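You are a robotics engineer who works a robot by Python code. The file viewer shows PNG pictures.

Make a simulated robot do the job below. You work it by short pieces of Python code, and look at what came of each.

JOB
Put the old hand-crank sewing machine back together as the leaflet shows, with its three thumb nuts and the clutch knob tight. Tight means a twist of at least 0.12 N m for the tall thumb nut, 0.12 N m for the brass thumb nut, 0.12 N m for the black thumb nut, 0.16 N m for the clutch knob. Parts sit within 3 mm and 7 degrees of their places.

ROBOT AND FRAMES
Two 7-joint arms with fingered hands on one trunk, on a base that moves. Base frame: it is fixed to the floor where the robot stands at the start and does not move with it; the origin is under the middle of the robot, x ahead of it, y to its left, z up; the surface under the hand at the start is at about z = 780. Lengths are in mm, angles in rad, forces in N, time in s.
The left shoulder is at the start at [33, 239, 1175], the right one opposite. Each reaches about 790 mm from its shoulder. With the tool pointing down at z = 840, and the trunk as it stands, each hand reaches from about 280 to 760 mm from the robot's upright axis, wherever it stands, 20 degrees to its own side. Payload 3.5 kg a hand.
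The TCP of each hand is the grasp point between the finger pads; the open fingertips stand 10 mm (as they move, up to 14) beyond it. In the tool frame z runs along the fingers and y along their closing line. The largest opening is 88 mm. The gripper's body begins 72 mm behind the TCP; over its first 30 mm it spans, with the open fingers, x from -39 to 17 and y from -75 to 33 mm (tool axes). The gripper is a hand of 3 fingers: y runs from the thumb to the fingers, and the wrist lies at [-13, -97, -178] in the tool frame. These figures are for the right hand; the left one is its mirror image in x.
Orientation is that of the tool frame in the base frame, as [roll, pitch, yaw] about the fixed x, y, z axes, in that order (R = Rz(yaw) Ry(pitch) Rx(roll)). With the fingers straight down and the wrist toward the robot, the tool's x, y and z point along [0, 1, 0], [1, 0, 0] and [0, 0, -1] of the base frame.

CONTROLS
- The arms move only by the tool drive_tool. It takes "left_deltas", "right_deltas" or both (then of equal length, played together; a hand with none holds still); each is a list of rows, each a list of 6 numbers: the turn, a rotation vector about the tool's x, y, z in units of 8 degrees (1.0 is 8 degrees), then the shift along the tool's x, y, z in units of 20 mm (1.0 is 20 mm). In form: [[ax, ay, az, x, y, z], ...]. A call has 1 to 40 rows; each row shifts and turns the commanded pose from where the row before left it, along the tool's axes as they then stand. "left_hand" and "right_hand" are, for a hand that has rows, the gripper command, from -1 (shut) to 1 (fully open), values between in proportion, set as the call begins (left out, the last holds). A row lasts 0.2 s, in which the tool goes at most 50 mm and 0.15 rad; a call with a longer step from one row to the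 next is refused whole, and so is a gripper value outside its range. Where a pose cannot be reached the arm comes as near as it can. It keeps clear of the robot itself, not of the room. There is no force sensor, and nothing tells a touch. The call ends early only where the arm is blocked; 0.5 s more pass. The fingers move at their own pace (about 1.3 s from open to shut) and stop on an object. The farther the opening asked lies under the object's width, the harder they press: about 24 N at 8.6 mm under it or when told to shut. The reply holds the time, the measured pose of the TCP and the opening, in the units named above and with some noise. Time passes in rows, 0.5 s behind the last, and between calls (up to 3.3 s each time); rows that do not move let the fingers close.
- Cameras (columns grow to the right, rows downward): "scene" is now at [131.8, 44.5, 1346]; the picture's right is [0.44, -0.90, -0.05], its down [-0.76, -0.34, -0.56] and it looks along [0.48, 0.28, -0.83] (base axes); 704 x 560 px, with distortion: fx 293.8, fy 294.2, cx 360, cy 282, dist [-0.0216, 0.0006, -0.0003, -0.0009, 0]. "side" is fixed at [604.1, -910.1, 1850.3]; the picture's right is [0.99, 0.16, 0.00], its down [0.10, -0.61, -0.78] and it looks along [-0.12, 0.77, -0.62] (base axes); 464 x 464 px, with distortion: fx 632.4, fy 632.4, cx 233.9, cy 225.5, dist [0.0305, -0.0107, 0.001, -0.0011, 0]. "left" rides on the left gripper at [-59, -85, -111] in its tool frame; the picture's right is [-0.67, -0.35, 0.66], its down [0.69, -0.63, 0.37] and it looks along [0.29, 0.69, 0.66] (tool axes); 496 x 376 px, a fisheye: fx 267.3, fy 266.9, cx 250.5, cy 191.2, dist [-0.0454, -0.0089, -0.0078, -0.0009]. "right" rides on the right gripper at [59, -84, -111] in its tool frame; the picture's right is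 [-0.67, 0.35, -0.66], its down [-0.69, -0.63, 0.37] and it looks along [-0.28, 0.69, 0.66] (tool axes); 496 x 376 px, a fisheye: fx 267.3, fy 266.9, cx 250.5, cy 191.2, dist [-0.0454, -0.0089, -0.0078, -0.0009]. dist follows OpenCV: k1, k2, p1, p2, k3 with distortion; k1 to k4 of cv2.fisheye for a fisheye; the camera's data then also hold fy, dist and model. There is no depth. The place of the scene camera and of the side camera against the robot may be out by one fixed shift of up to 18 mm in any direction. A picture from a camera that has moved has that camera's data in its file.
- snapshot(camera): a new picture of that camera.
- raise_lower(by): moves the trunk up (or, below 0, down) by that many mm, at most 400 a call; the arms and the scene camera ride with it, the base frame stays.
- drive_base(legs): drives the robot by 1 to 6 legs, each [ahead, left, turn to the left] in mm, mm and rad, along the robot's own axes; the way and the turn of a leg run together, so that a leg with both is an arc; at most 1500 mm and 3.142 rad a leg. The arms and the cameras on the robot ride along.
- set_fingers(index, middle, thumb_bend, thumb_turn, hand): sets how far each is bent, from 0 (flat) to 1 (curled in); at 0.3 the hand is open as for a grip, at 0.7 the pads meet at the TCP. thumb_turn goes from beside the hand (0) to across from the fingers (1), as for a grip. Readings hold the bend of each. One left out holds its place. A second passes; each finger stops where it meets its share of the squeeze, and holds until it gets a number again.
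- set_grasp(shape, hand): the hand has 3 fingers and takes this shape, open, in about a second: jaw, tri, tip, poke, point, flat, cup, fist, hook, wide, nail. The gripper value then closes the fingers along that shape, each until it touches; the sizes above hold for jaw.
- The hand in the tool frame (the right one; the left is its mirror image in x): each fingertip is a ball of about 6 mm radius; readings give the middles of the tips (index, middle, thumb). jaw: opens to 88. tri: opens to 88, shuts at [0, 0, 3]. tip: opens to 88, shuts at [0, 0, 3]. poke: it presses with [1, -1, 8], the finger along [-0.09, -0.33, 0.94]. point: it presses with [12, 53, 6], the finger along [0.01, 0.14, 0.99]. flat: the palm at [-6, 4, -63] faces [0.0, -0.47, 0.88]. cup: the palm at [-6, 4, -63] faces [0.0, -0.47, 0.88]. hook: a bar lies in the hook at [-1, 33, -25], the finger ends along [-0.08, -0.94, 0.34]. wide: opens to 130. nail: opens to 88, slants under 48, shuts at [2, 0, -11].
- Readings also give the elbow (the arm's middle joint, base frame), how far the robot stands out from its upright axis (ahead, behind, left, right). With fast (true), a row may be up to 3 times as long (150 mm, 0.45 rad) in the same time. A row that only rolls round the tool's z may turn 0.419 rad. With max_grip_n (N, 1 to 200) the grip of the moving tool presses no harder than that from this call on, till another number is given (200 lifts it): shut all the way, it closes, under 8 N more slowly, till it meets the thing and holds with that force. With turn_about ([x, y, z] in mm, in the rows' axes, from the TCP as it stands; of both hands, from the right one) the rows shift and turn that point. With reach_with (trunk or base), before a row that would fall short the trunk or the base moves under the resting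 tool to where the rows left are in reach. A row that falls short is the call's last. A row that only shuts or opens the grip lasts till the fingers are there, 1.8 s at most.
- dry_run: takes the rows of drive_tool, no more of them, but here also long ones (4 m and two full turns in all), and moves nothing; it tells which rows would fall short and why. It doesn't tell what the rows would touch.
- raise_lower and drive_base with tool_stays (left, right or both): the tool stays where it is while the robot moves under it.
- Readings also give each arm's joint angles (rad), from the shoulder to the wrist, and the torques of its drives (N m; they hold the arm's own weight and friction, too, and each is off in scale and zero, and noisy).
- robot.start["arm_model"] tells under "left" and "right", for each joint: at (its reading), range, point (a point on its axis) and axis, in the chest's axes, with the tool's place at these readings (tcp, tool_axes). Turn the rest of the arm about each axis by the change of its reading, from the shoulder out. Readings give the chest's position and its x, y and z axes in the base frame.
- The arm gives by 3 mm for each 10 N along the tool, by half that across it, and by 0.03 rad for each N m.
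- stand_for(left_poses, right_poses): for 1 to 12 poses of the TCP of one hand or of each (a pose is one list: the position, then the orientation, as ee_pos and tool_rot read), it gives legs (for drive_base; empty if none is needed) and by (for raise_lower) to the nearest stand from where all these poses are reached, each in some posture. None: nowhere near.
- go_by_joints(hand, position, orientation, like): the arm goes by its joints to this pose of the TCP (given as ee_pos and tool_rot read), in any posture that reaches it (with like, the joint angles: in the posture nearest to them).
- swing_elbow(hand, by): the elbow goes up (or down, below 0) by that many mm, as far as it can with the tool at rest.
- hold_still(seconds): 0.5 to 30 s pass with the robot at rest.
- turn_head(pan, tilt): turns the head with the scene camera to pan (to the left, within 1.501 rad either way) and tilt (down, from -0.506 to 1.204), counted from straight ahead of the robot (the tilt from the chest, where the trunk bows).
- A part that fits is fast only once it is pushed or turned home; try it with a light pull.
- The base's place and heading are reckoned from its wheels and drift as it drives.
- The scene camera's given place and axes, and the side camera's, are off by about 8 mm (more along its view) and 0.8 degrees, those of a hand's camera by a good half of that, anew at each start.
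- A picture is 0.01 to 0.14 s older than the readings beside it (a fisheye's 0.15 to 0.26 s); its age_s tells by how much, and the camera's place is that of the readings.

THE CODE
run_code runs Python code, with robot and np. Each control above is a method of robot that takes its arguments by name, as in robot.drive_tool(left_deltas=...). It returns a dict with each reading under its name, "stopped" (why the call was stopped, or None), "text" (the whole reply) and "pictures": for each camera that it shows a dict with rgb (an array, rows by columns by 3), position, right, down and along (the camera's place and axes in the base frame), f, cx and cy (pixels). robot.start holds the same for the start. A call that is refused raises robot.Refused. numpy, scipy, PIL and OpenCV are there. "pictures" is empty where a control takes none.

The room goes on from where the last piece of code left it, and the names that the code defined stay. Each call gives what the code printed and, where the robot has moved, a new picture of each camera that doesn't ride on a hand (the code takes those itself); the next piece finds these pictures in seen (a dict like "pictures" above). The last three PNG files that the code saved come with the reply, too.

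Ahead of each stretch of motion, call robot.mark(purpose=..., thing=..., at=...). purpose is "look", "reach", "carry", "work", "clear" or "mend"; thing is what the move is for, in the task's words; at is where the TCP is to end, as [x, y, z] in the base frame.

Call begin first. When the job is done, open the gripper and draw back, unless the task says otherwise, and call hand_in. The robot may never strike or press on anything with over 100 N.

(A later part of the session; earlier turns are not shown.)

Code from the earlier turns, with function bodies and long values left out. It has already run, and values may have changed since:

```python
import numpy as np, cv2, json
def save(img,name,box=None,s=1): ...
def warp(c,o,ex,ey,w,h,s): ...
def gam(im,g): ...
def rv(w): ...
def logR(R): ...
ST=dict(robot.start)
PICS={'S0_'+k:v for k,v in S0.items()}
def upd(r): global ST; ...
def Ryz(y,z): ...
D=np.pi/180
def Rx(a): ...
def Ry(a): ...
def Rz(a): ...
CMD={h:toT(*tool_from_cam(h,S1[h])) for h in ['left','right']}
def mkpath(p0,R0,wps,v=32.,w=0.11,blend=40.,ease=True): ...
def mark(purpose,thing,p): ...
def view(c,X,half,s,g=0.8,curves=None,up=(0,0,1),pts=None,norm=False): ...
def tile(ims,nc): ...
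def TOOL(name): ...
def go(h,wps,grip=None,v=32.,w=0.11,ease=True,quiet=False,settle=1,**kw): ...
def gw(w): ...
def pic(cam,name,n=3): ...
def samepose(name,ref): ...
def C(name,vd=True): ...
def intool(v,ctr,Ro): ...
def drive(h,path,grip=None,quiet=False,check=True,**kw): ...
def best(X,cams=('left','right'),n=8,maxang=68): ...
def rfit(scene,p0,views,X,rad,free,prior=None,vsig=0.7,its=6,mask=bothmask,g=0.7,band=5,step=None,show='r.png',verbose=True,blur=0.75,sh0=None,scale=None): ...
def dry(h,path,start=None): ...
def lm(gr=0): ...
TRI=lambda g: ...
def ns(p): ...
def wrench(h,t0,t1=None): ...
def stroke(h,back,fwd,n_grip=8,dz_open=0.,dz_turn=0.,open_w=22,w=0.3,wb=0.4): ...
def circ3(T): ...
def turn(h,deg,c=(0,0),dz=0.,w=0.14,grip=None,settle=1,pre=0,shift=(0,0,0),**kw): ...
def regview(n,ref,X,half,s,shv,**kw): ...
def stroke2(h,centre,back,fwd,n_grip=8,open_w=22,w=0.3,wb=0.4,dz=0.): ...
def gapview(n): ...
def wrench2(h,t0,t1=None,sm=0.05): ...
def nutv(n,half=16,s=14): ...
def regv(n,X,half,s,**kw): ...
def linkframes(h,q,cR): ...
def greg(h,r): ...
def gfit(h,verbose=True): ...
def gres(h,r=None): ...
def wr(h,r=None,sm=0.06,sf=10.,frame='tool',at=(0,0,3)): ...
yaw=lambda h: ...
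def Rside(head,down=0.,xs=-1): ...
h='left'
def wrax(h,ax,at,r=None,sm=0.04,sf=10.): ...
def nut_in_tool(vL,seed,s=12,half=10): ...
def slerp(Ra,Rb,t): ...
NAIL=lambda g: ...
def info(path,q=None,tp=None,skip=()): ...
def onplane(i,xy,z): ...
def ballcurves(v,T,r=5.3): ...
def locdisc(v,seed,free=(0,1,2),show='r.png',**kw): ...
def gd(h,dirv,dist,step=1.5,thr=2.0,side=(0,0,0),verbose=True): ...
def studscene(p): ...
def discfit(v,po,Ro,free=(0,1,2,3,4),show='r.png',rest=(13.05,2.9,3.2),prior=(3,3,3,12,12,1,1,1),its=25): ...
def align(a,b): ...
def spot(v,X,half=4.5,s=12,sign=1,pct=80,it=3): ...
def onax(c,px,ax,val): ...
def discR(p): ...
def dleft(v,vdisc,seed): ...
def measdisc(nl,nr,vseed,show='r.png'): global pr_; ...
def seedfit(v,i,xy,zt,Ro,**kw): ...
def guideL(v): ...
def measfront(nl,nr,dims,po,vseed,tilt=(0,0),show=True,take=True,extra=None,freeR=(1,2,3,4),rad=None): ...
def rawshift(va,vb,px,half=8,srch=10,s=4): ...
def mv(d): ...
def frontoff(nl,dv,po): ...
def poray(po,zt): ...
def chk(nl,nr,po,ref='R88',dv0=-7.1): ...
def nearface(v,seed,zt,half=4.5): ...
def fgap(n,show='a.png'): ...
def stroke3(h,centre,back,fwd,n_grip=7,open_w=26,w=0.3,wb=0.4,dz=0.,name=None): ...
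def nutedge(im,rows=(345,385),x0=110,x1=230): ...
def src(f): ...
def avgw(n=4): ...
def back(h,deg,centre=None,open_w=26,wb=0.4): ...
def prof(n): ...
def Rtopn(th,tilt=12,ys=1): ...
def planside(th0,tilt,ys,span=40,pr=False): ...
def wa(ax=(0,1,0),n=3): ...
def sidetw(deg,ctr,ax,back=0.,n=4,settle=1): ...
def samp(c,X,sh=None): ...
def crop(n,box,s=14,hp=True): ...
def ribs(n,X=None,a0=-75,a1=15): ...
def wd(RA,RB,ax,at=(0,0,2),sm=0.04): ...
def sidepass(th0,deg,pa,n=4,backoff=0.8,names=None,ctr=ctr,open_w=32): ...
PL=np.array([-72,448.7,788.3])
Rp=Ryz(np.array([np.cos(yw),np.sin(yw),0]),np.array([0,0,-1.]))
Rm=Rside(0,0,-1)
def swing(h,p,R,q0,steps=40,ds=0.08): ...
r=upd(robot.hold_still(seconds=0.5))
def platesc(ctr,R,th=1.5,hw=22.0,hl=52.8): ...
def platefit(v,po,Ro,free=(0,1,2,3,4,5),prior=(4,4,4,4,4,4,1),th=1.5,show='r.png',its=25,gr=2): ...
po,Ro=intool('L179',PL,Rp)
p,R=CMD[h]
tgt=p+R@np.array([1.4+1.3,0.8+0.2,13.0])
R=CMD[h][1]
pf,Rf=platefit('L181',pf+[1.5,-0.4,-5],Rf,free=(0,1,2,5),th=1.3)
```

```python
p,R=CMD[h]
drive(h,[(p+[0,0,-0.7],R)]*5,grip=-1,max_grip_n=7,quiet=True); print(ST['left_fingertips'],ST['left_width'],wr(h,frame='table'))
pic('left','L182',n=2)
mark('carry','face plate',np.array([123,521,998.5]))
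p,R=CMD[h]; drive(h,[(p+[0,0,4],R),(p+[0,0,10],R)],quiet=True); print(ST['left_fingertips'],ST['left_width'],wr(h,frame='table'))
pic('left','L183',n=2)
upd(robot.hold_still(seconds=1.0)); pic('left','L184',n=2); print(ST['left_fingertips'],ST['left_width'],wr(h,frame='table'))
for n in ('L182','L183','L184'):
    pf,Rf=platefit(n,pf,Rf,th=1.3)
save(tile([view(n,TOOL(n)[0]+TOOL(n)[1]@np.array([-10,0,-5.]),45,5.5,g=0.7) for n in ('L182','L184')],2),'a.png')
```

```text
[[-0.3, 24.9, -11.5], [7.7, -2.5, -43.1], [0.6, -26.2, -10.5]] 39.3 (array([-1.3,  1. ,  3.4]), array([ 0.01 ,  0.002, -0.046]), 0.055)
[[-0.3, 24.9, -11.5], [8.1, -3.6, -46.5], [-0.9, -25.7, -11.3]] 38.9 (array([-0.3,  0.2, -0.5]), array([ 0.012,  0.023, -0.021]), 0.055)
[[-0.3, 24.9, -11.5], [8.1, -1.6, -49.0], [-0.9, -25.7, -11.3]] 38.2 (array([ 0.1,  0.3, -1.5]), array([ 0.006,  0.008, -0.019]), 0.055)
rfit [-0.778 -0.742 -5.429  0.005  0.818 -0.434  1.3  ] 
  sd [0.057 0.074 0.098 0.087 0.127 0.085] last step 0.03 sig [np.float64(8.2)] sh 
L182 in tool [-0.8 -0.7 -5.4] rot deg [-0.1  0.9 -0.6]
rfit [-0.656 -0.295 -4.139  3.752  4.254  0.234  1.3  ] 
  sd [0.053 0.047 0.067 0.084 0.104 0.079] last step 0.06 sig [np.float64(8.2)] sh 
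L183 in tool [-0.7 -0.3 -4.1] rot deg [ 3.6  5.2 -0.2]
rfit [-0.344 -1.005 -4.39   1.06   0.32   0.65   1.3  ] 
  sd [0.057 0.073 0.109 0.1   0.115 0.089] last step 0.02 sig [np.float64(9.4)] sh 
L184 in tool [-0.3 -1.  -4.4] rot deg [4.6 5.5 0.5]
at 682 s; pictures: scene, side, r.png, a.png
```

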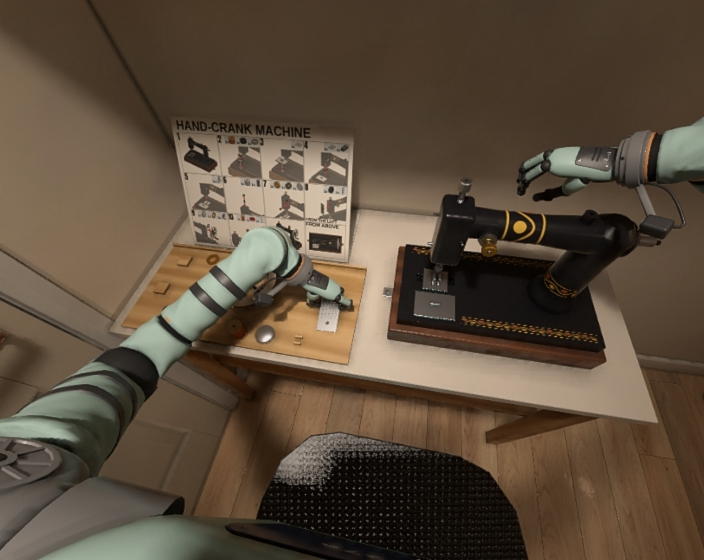

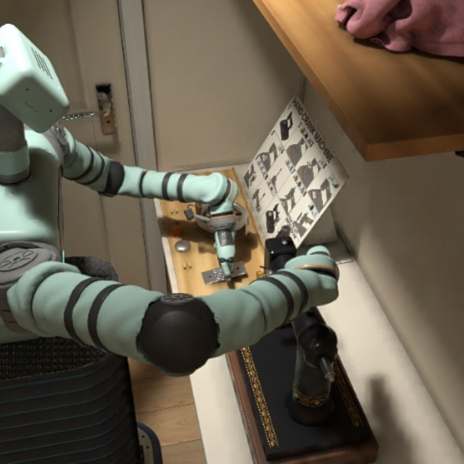

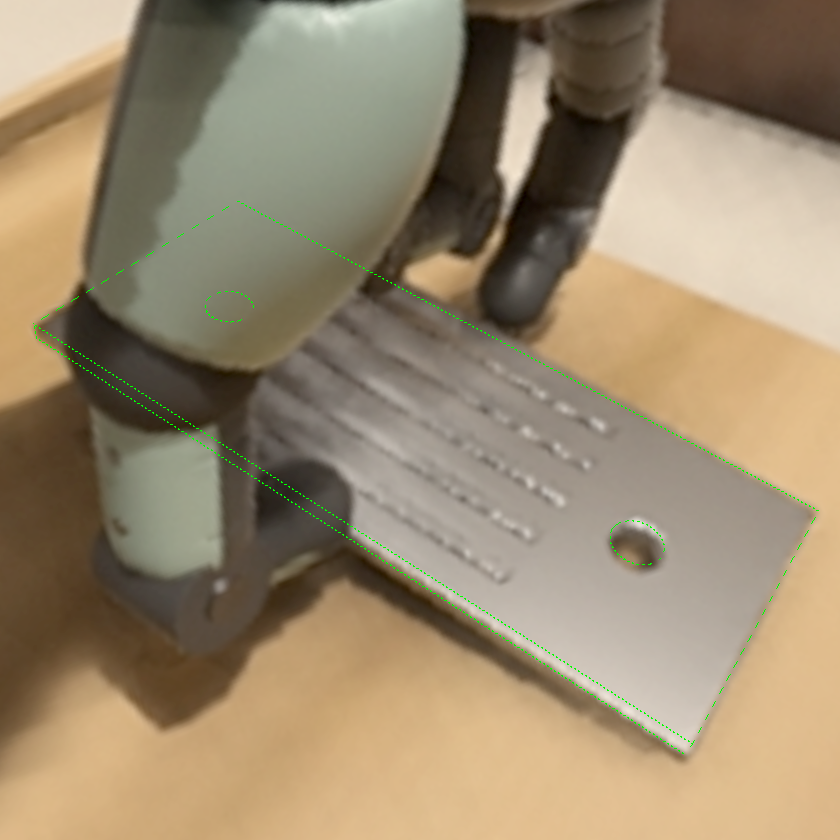

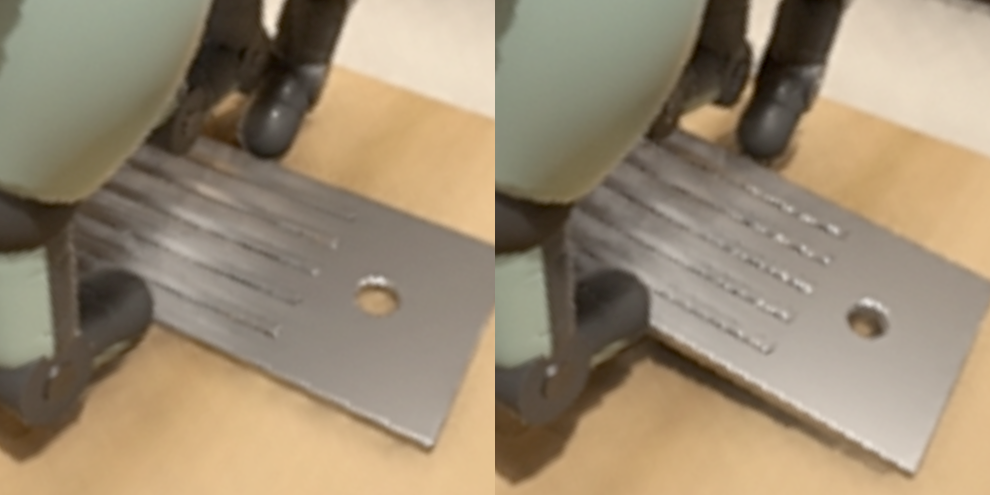

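```python
p,R=CMD[h]; drive(h,[(p+[0,0,3],R),(p+[0,0,7],R)],quiet=True); print(ST['left_fingertips'],ST['left_width'],wr(h,frame='table'))
pic('left','L185',n=3)
save(tile([view(n,TOOL(n)[0]+TOOL(n)[1]@np.array([-15,0,-5.]),50,5.5,g=0.7) for n in ('L184','L185')],2),'a.png')
pf5,Rf5=platefit('L185',pf,Rf,th=1.3,prior=(4,4,4,6,12,4,1),its=40)
```

```text
[[-0.3, 24.9, -11.5], [8.1, -1.6, -49.0], [-0.9, -25.7, -11.3]] 38.2 (array([-0.2,  0.6, -0.9]), array([ 0.011,  0.005, -0.035]), 0.055)
rfit [-0.466 -1.27  -4.738 -0.176  0.348  0.232  1.3  ] 
  sd [0.048 0.069 0.093 0.099 0.092 0.075] last step 0.01 sig [np.float64(10.7)] sh 
L185 in tool [-0.5 -1.3 -4.7] rot deg [4.5 5.9 0.7]
at 682 s; pictures: scene, side, a.png, r.png
```

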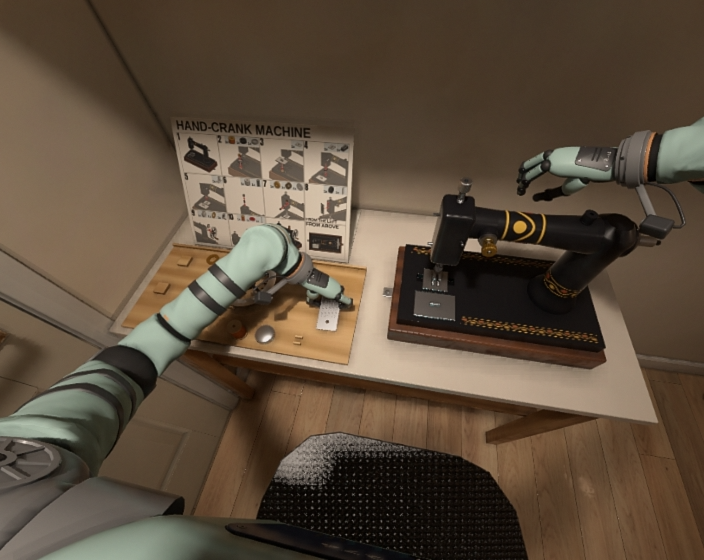

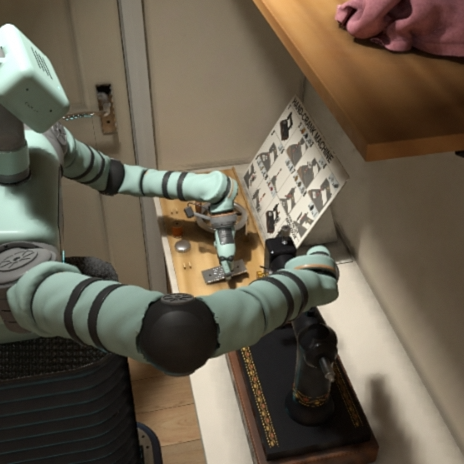

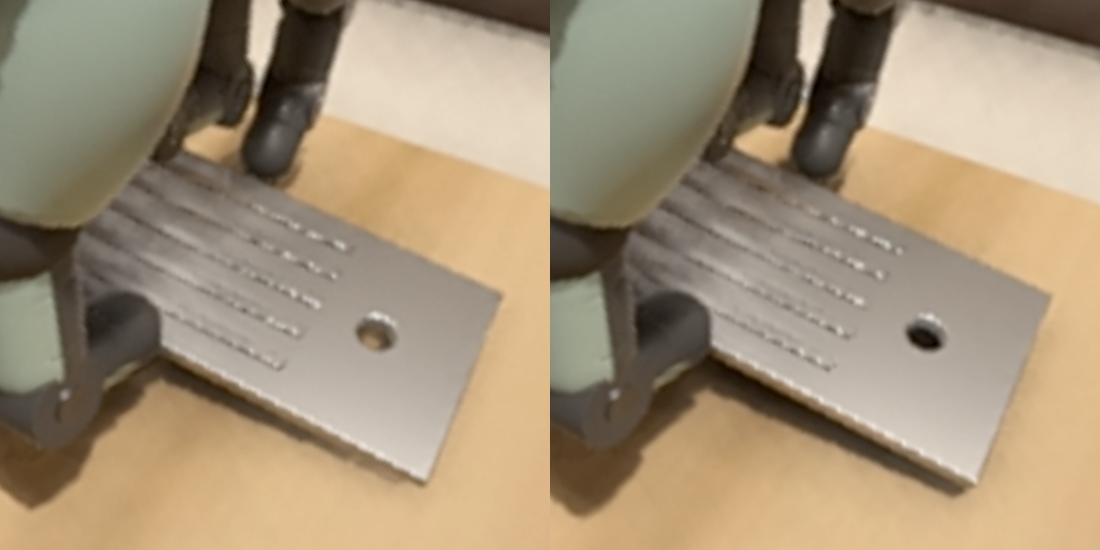

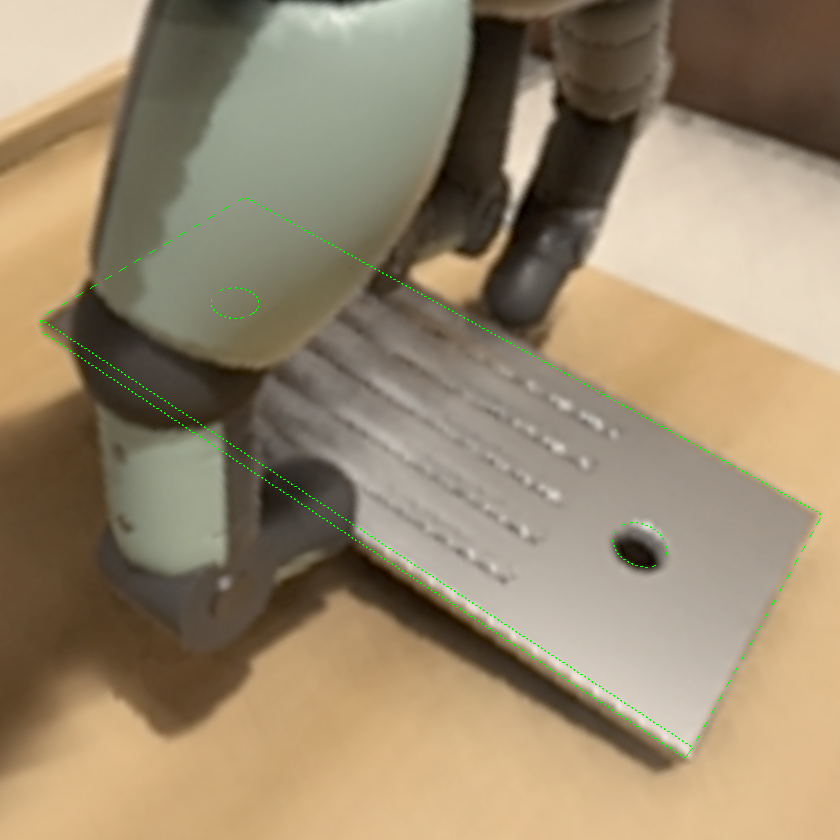

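```python
pf,Rf=pf5,Rf5
FC=np.array([121.,521.0,998.5])   # middle of the head's left face, between the pins
def toolfor(ctr,Rplate=Rm): R=Rplate@Rf.T; return np.array(ctr,float)-R@pf,R
pm_,Rm_=toolfor(FC-[42,0,0]); p,R=CMD[h]
pb=mkpath(p,R,[(p+[0,0,35],R,14),(np.array([-25,480,930]),slerp(R,Rm_,0.55)),(pm_-[30,0,0],Rm_),(pm_,Rm_,10)],v=28,w=0.11)
info(pb,tp=NAIL(52),skip=('tray',)); print(dry(h,pb),len(pb))
k=[i for i,(a,b) in enumerate(pb) if a[2]>925][0]; print(k)
drive(h,pb[:k+1])
pic('left','L186',n=2); pf6,Rf6=platefit('L186',pf,Rf,th=1.3,prior=(4,4,4,6,12,4,1),its=40); print(ST['left_fingertips'])
```

```text
28 ok True [ 0.35  0.34 -0.37  1.84  1.39 -0.43  0.96] mg 0.64 (row 13, q5) min|q6| 0.43 elb [-223.  170.  902.]
clear: [('table', (24.6, 'index', 0)), ('head', (40.1, 'thumb', 27)), ('pinhi', (46.0, 'thumb', 27)), ('pinlo', (50.3, 'thumb', 27))] | IK fail [] q end [ 0.349  0.345 -0.374  1.836  1.393 -0.432  0.957] mg 0.64
every row is in reach 28
14
left t 685.9 pos [-20.888 481.55  931.7  ] err [1.275 0.091 0.065] rot err deg [-0.41   0.016  0.256] w 0.0 q [0.422, 0.621, -0.229, 1.644, 2.206, -1.243, 0.072] elb [-302.  192.  947.] chest z 1177.8
rfit [ -0.608   8.274   8.769 -10.206  15.846   2.756   1.3  ] 
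  sd [0.241 0.165 0.185 0.291 0.379 0.247] last step 0.42 sig [np.float64(14.2)] sh 
L186 in tool [-0.6  8.3  8.8] rot deg [-5.3 22.   0.9]
[[-3.1, 3.3, -10.4], [7.2, -3.1, -40.1], [-1.8, -5.9, -10.6]]
at 686 s; pictures: scene, side, r.png
```

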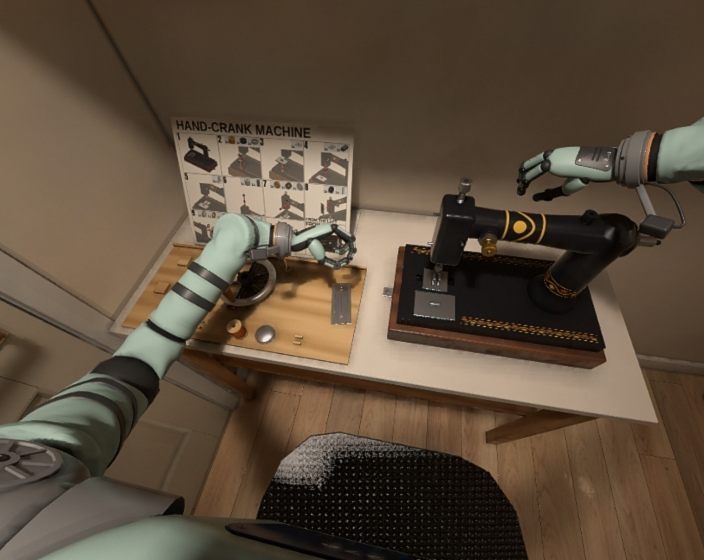

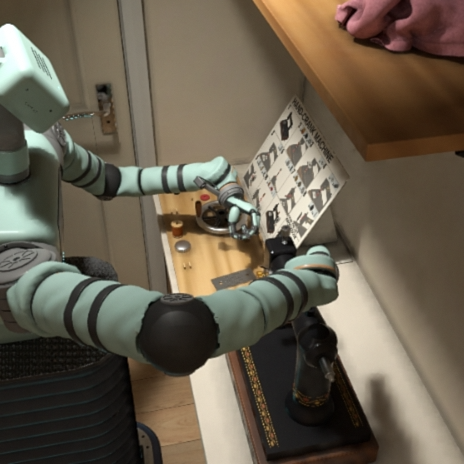

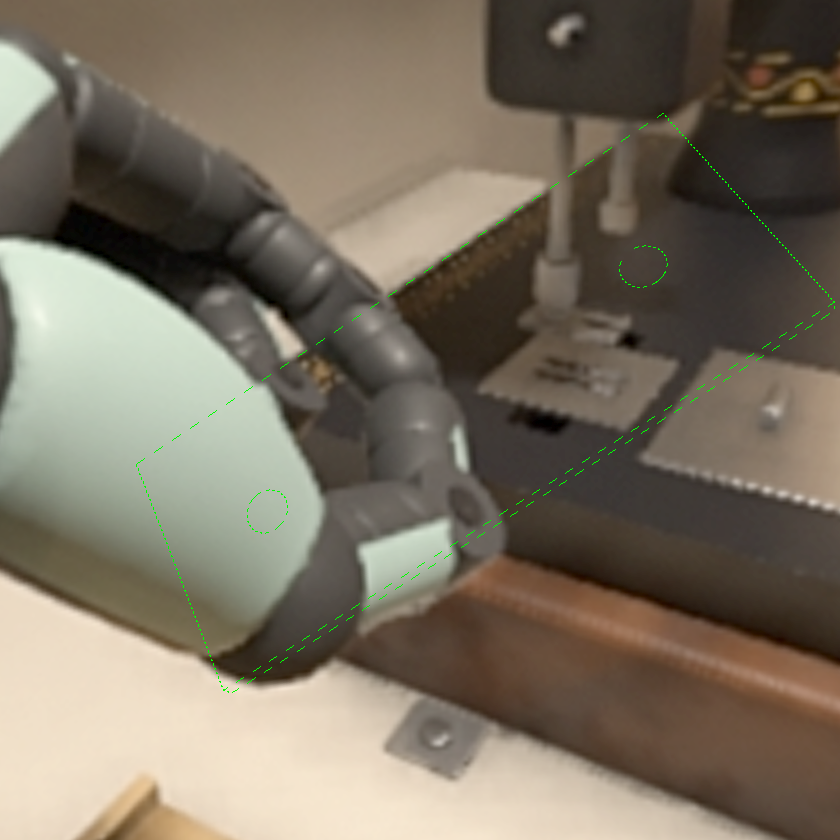

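```python
pic('scene','S20',n=6); pic('left','L187',n=3); pic('right','R128',n=3); samepose('R128','R52')
c=C('S20'); X=onax(c,[342,304],2,789.5); print(X)
save(tile([view('S20',X,(70,70),4,g=0.8),view('R128',X,(70,70),4,g=0.8)],2),'a.png'); save(PICS['L187']['rgb'],'b.png',s=2)
save(gam(warp(c,np.array([-220,580,789.5]),np.array([1,0,0.]),np.array([0,-1.,0]),240,280,3.5),0.8),'c.png')
```

```text
[-47.58  466.185 789.5  ]
at 686 s; pictures: a.png, b.png, c.png
```

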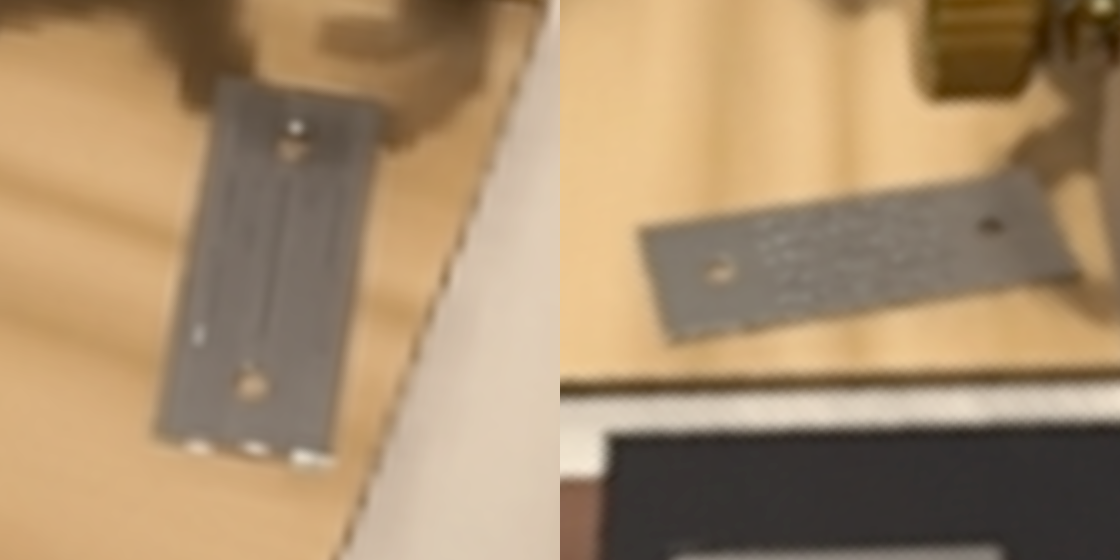

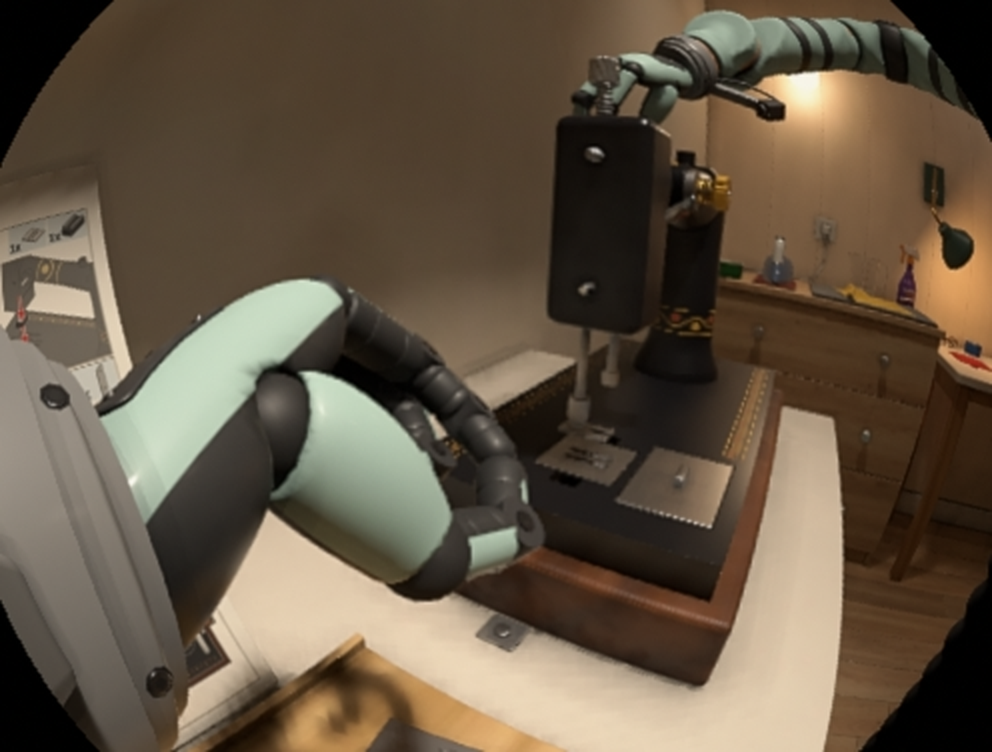

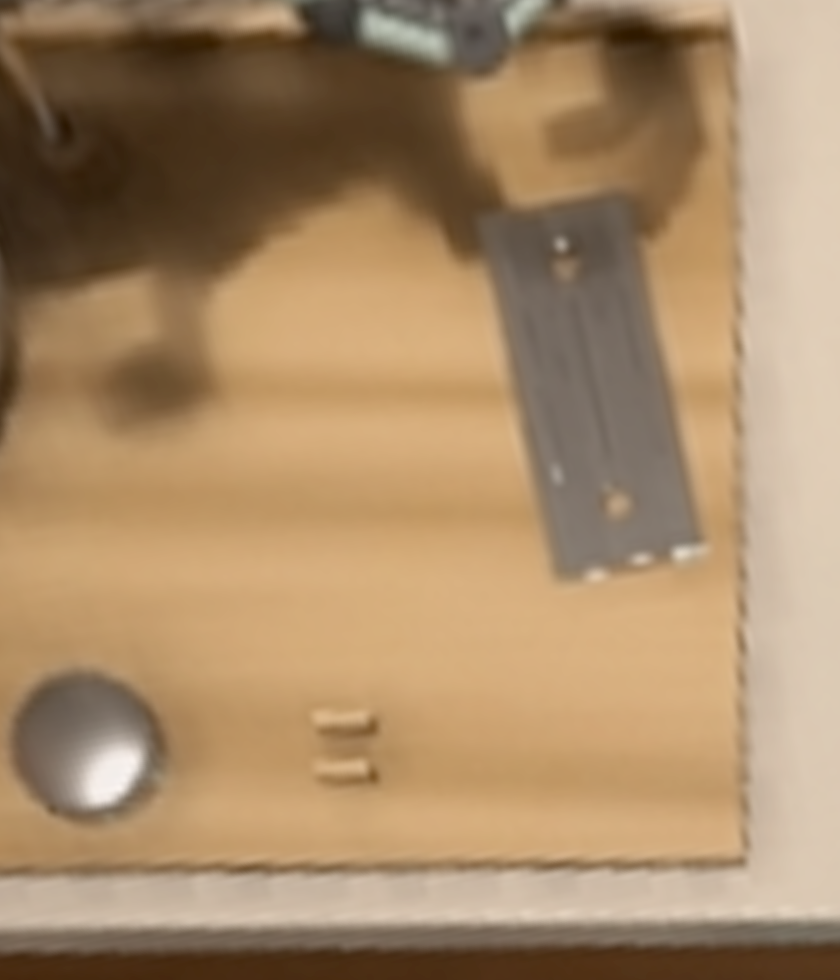

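```python
PL=np.array([-49,469,788.3]); yw=12.2*D
def Rpick(yw): return Ryz(np.array([np.cos(yw),np.sin(yw),0]),np.array([0,0,-1.]))
Rp=Rpick(yw); p,R=CMD[h]
pth=mkpath(p,R,[(PL+[0,0,50],Rp),(PL+[0,0,9],Rp,10)],w=0.13,v=32); pth+=[pth[-1]]
info(pth,tp=NAIL(60),skip=('tray',))
mark('mend','face plate',PL+[0,0,-5]); drive(h,pth,grip=gw(47))
pic('left','L188',n=3); print(ST['left_fingertips'])
po,Ro=intool('L188',PL,Rp); pf,Rf=platefit('L188',po,Ro,free=(0,1,2,5),th=1.3,its=40)
save(PICS['L188']['rgb'],'b.png',s=2)
```

```text
16 ok True [ 0.51  0.64 -0.48  1.67  1.63 -1.47 -0.38] mg 0.65 (row 0, q5) min|q6| 1.27 elb [-292.  214.  957.]
clear: [('table', (18.8, 'index', 15)), ('wood', (63.4, 'index', 15)), ('bed', (75.4, 'index', 15)), ('crank', (76.7, 'forearm', 0))] | IK fail [] q end [ 0.511  0.636 -0.484  1.671  1.627 -1.47  -0.376] mg 0.65
left t 689.2 pos [-50.886 465.867 799.   ] err [-1.886 -3.133  1.7  ] rot err deg [-0.105 -0.057 -0.053] w 47.6 q [0.504, 0.637, -0.478, 1.695, 1.625, -1.484, -0.356] elb [-294.  213.  955.] chest z 1177.8
[[0.0, 30.1, -10.9], [5.4, -2.9, -38.6], [-0.5, -30.6, -11.0]]
rfit [ 2.427 -1.269 11.529  0.     0.    -0.048  1.3  ] 
  sd [0.077 0.079 0.109 0.073] last step 0.04 sig [np.float64(9.2)] sh 
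L188 in tool [ 2.4 -1.3 11.5] rot deg [-0.2  0.2 -0. ]
at 689 s; pictures: scene, side, r.png, b.png
```

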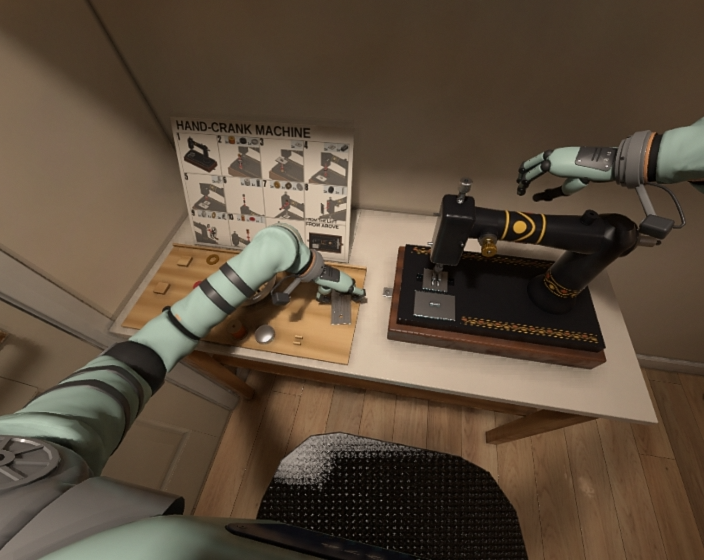

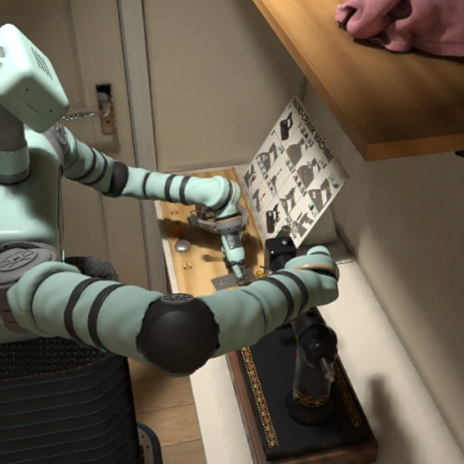

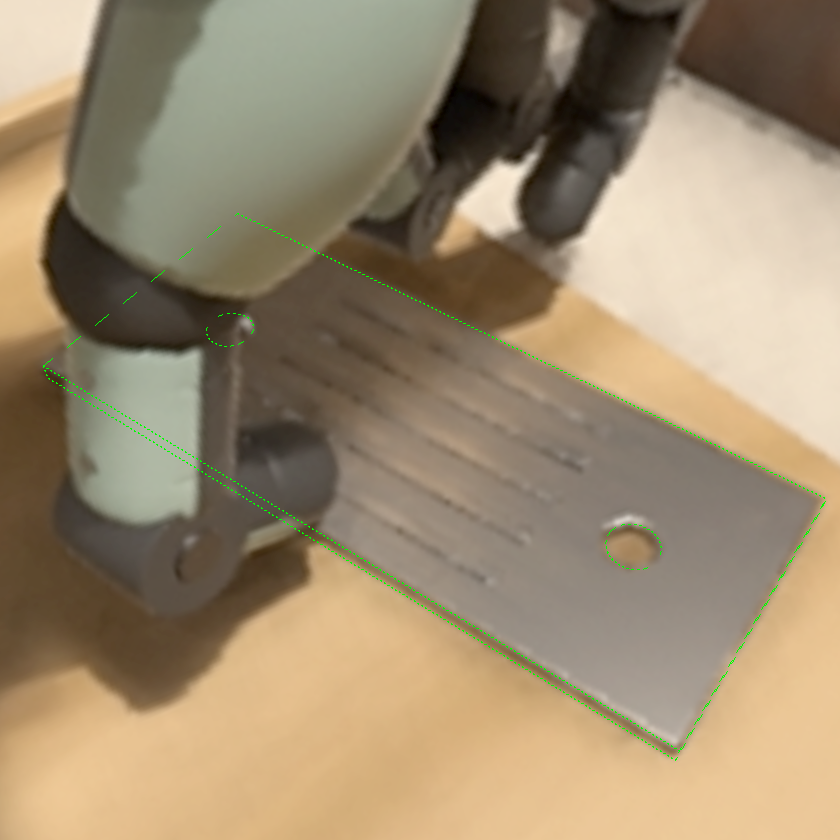

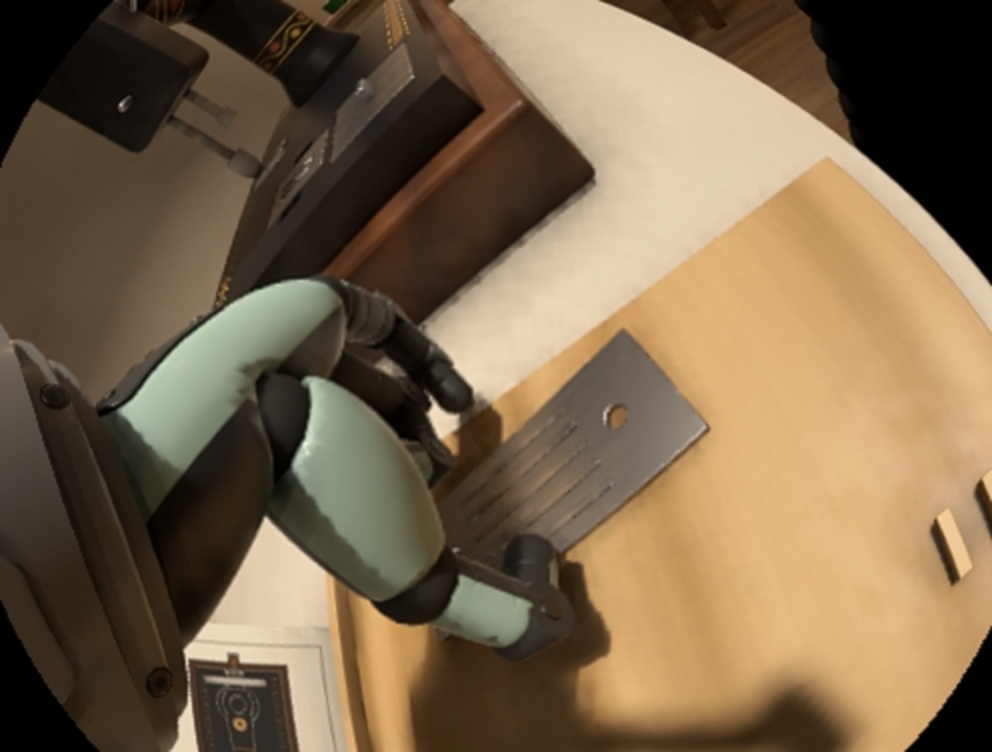

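```python
def chk_(p):
    R=Rz(p[3]*D); return [('b',np.array([p[0],p[1],p[2]-p[7]/2])+R@np.array([0,s*p[4],0]),R,(p[5],p[6],p[7]/2),'c%d'%s) for s in (1,-1)]
c=C('L179'); A=onax(c,[414,219],2,793); B=onax(c,[441,198],2,793); print(A,B)
pc=rfit(chk_,[(A[0]+B[0])/2,(A[1]+B[1])/2,793,0,7,8,2,6],['L179','L181'],(A+B)/2,20,[0,1,2,3,4,5,6,7],prior=[3,3,1.5,5,2,2,1,1.5],vsig=0.4,mask=lm(1),its=30)
print(TOOL('L181')[0],PICS['L181']['cmd'][0])
```

```text
[-118.274  375.263  793.   ] [-120.262  358.751  793.   ]
rfit [-121.548  366.213  796.116    1.017    7.       7.57     1.881   13.685] 
  sd [0.284 0.283 0.292 0.054 0.011 0.024 0.013 0.084] last step 0.03 sig [np.float64(5.3), np.float64(5.6)] sh [[-0.4, -0.2, 0.2], [0.4, 0.2, -0.4]]
[-71.407 450.297 783.508] [-70.67  449.977 783.2  ]
at 689 s; pictures: r.png
```

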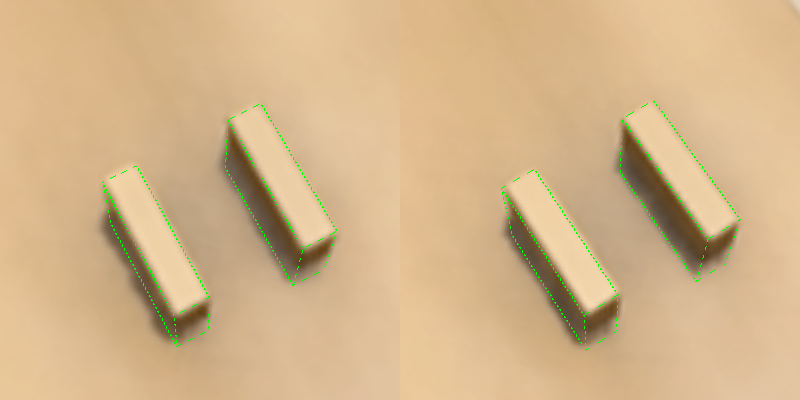

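```python
p,R=CMD[h]; go(h,[(p+R@np.array([2.4+0.6,-1.3+0.3,10.0]),R)],v=5,settle=1)
pic('left','L189',n=2); pf,Rf=platefit('L189',np.array([-0.6,-0.3,1.0]),Rf,free=(0,1,2,5),th=1.3)
R=CMD[h][1]
gd(h,[0,0,-1],max(0.5,pf[2]+2.5),step=4,side=R@np.array([pf[0]+0.8,pf[1]+0.4,0]))
gd(h,[0,0,-1],4,step=1.2,thr=2.5)
pic('left','L190',n=2); pf,Rf=platefit('L190',np.array([-0.8,-0.4,-4.0]),Rf,free=(0,1,2,5),th=1.3)
```

```text
left t 690.5 pos [-49.531 470.058 788.8  ] err [ 1.08  -1.663  1.5  ] rot err deg [-0.105 -0.057 -0.053] w 47.6 q [0.504, 0.621, -0.48, 1.653, 1.614, -1.466, -0.394] elb [-292.  210.  955.] chest z 1177.8
rfit [-0.043 -0.558  0.852  0.     0.     0.068  1.3  ] 
  sd [0.069 0.089 0.108 0.076] last step 0.03 sig [np.float64(9.4)] sh 
L189 in tool [-0.  -0.6  0.9] rot deg [-0.2  0.2  0.1]
  s 3.4 cmd [-50.9 472.4 783.9] err [0.2 0.  1.1] F [ 0.9  0.7 -0. ] [0.0, 30.1, -10.9] [-0.5, -30.6, -11.0]
  s 1.2 cmd [-50.9 472.4 782.7] err [ 0.1 -1.9  0.8] F [-0.2  1.6  3. ] [0.0, 30.1, -10.9] [0.0, -30.4, -11.6]
rfit [-1.945  0.607 -4.265  0.     0.     0.067  1.3  ] 
  sd [0.053 0.078 0.097 0.064] last step 0.04 sig [np.float64(8.4)] sh 
L190 in tool [-1.9  0.6 -4.3] rot deg [-0.2  0.2  0.1]
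at 692 s; pictures: scene, side, r.png
```

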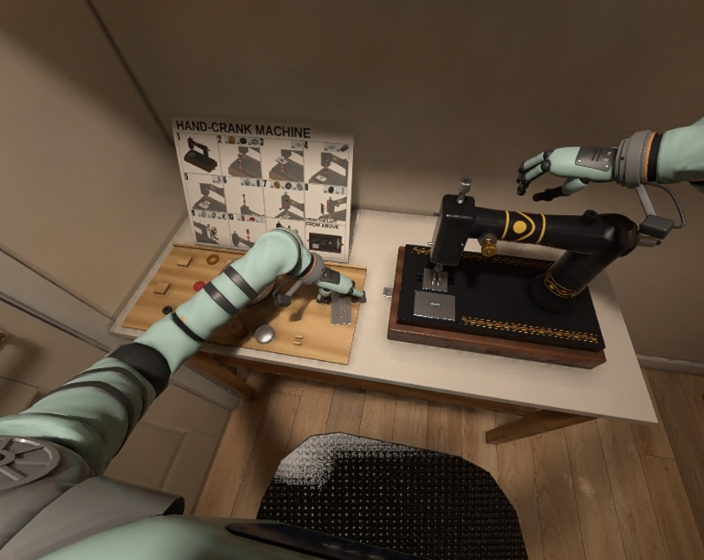

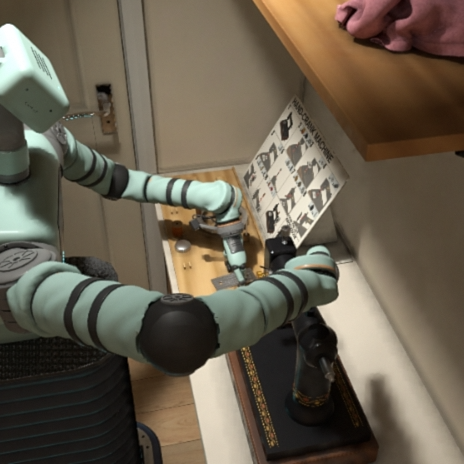

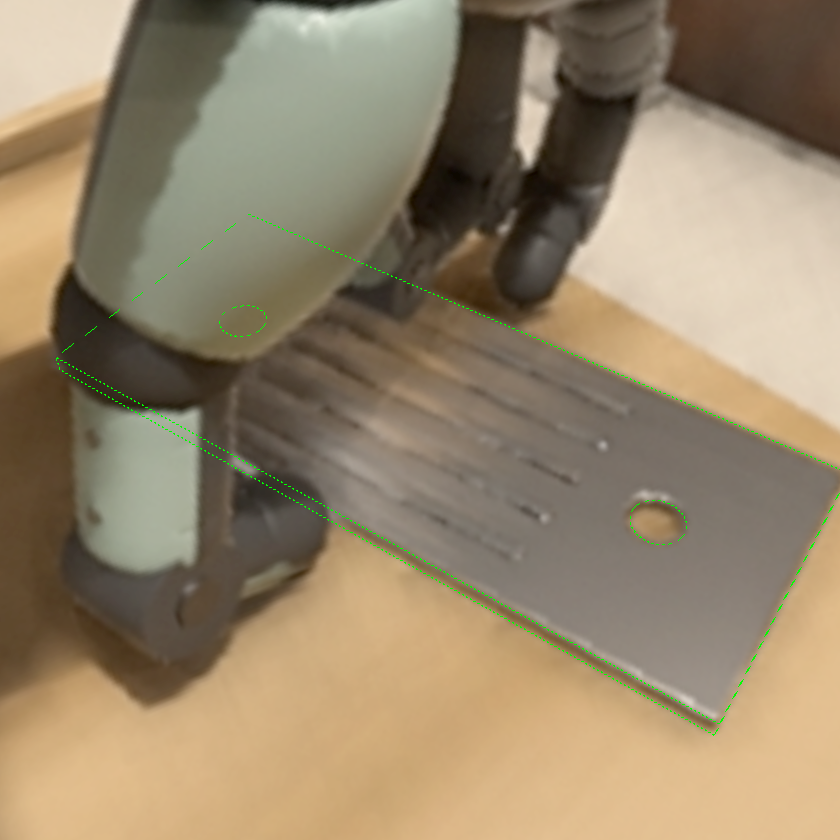

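```python
KB=np.array([-195,366,795.]); b=best(KB,n=6); print(b)
save(tile([view(x[1],KB,35,5,g=0.8,pts=[KB]) for x in b],3),'a.png')
```

```text
[(117, 'L87', 54, array([-211.,  355.,  910.])), (137, 'L86', 54, array([-213.,  355.,  930.])), (139, 'L88', 52, array([-210.,  356.,  933.])), (139, 'L144', 40, array([-218.,  291.,  910.])), (148, 'L15', 48, array([-243.,  413.,  928.])), (151, 'L143', 40, array([-219.,  288.,  922.]))]
at 692 s; pictures: a.png
```

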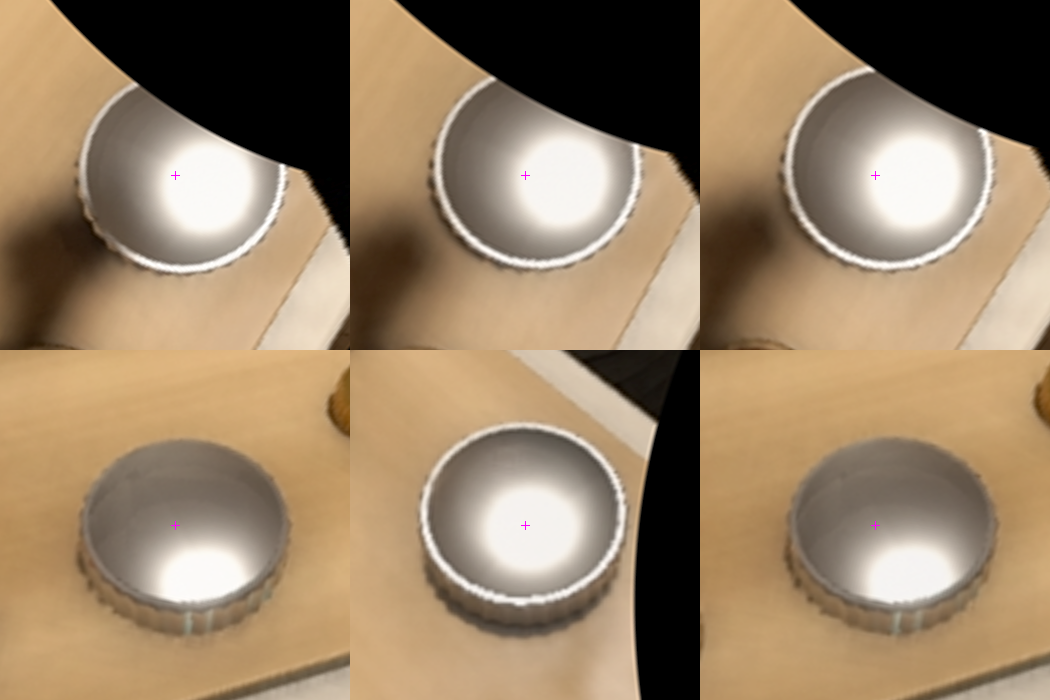

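```python
CH=np.array([-121.5,366.2,796.1]); Rq=Rpick(30*D); p,R=CMD[h]
p1=p+R@np.array([-1.6,0.5,0.6]); pe=CH+[0,0,2.2-4.7]+Rq@np.array([0.3,1.2,0])
pth=mkpath(p1,R,[(p1+[0,0,19],R,9),(pe+[0,0,14],Rq,32),(pe,Rq,9)],w=0.1); print(len(pth),[a.round() for a,b in pth])
q2=info(pth,tp=NAIL(52),skip=('tray',))
ph=pe+[0,0,10]; info(mkpath(ph,Rq,[(ph+[0,0,35],Rq,14),(np.array([-25,470,930]),slerp(Rq,Rm,0.55)),(FC-[72,0,0],Rm),(FC,Rm,10)],v=28,w=0.11),q=q2,tp=TRI(55),skip=('tray',))
print(dry(h,[(p1,R)]+pth))
```

```text
10 [array([-50., 471., 784.]), array([-50., 471., 790.]), array([-53., 467., 798.]), array([-64., 451., 802.]), array([-80., 426., 804.]), array([-98., 401., 805.]), array([-112.,  379.,  806.]), array([-120.,  368.,  801.]), array([-121.,  367.,  796.]), array([-121.,  367.,  794.])]
10 ok True [ 0.04  0.82 -0.29  2.1   1.42 -1.3  -0.15] mg 0.40 (row 7, q4) min|q6| 1.30 elb [-353.   80.  962.]
clear: [('table', (5.9, 'index', 0)), ('wood', (65.7, 'index', 1)), ('spool', (69.6, 'thumb', 8)), ('bed', (77.9, 'index', 1))] | IK fail [] q end [ 0.042  0.817 -0.294  2.101  1.417 -1.301 -0.154] mg 0.40
29 ok True [ 0.39  0.2  -0.32  1.8   1.32 -0.67  0.99] mg 0.33 (row 2, q4) min|q6| 0.67 elb [-182.  181.  897.]
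clear: [('head', (-4.9, 'thumb', 28)), ('table', (15.0, 'index', 0)), ('arm', (24.0, 'index', 28)), ('guide', (28.2, 'thumb', 28))] | IK fail [] q end [ 0.391  0.204 -0.319  1.805  1.321 -0.669  0.99 ] mg 0.33
every row is in reach
at 692 s; pictures: scene, side
```

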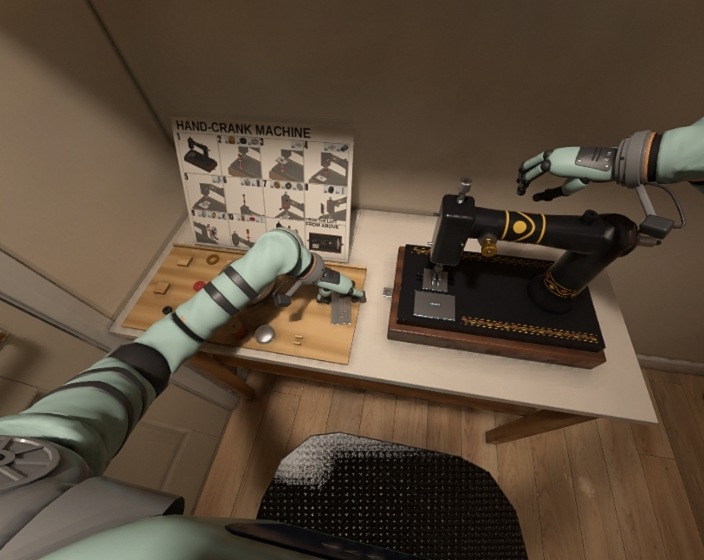

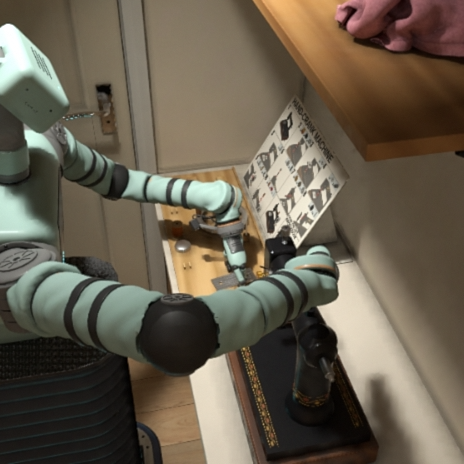

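```python
drive(h,[(p1,R)],quiet=True)
drive(h,[(p1,R)]*4,grip=-1,max_grip_n=6,quiet=True); print(ST['left_fingertips'],ST['left_width'])
mark('mend','face plate',pe)
drive(h,pth,check=False); print(ST['left_fingertips'],ST['left_width'],wr(h,frame='table'))
pic('left','L191',n=2); pf,Rf=platefit('L191',np.array([-0.3,-1.2,-4.7]),rv(np.array([2,3,0.])*D),th=1.3,prior=(4,4,4,6,12,4,1),its=40)
pt_,Rt_=TOOL('L191'); print('plate',pt_+Rt_@pf,'normal',(Rt_@Rf)[:,2])
```

```text
[[-1.2, 24.8, -11.6], [7.2, -3.2, -44.2], [-0.2, -26.7, -10.7]] 39.5
left t 695.8 pos [-119.466  367.031  793.8  ] err [ 1.145 -0.029  0.2  ] rot err deg [-0.082 -0.087 -0.149] w 30.3 q [0.04, 0.803, -0.284, 2.112, 1.415, -1.325, -0.143] elb [-353.   78.  959.] chest z 1178.4
[[-1.0, 19.1, -11.5], [7.3, -2.0, -48.9], [0.5, -19.8, -11.7]] 30.3 (array([0.7, 0.6, 0.2]), array([-0.023, -0.019,  0.025]), 0.058)
rfit [-0.414  0.048 -3.747 -0.795 -2.751  4.147  1.3  ] 
  sd [0.065 0.085 0.115 0.114 0.129 0.104] last step 0.02 sig [np.float64(12.0)] sh 
L191 in tool [-0.4  0.  -3.7] rot deg [1.  0.4 4.2]
plate [-118.847  365.929  797.65 ] normal [-0.016 -0.007 -1.   ]
at 696 s; pictures: scene, side, r.png
```

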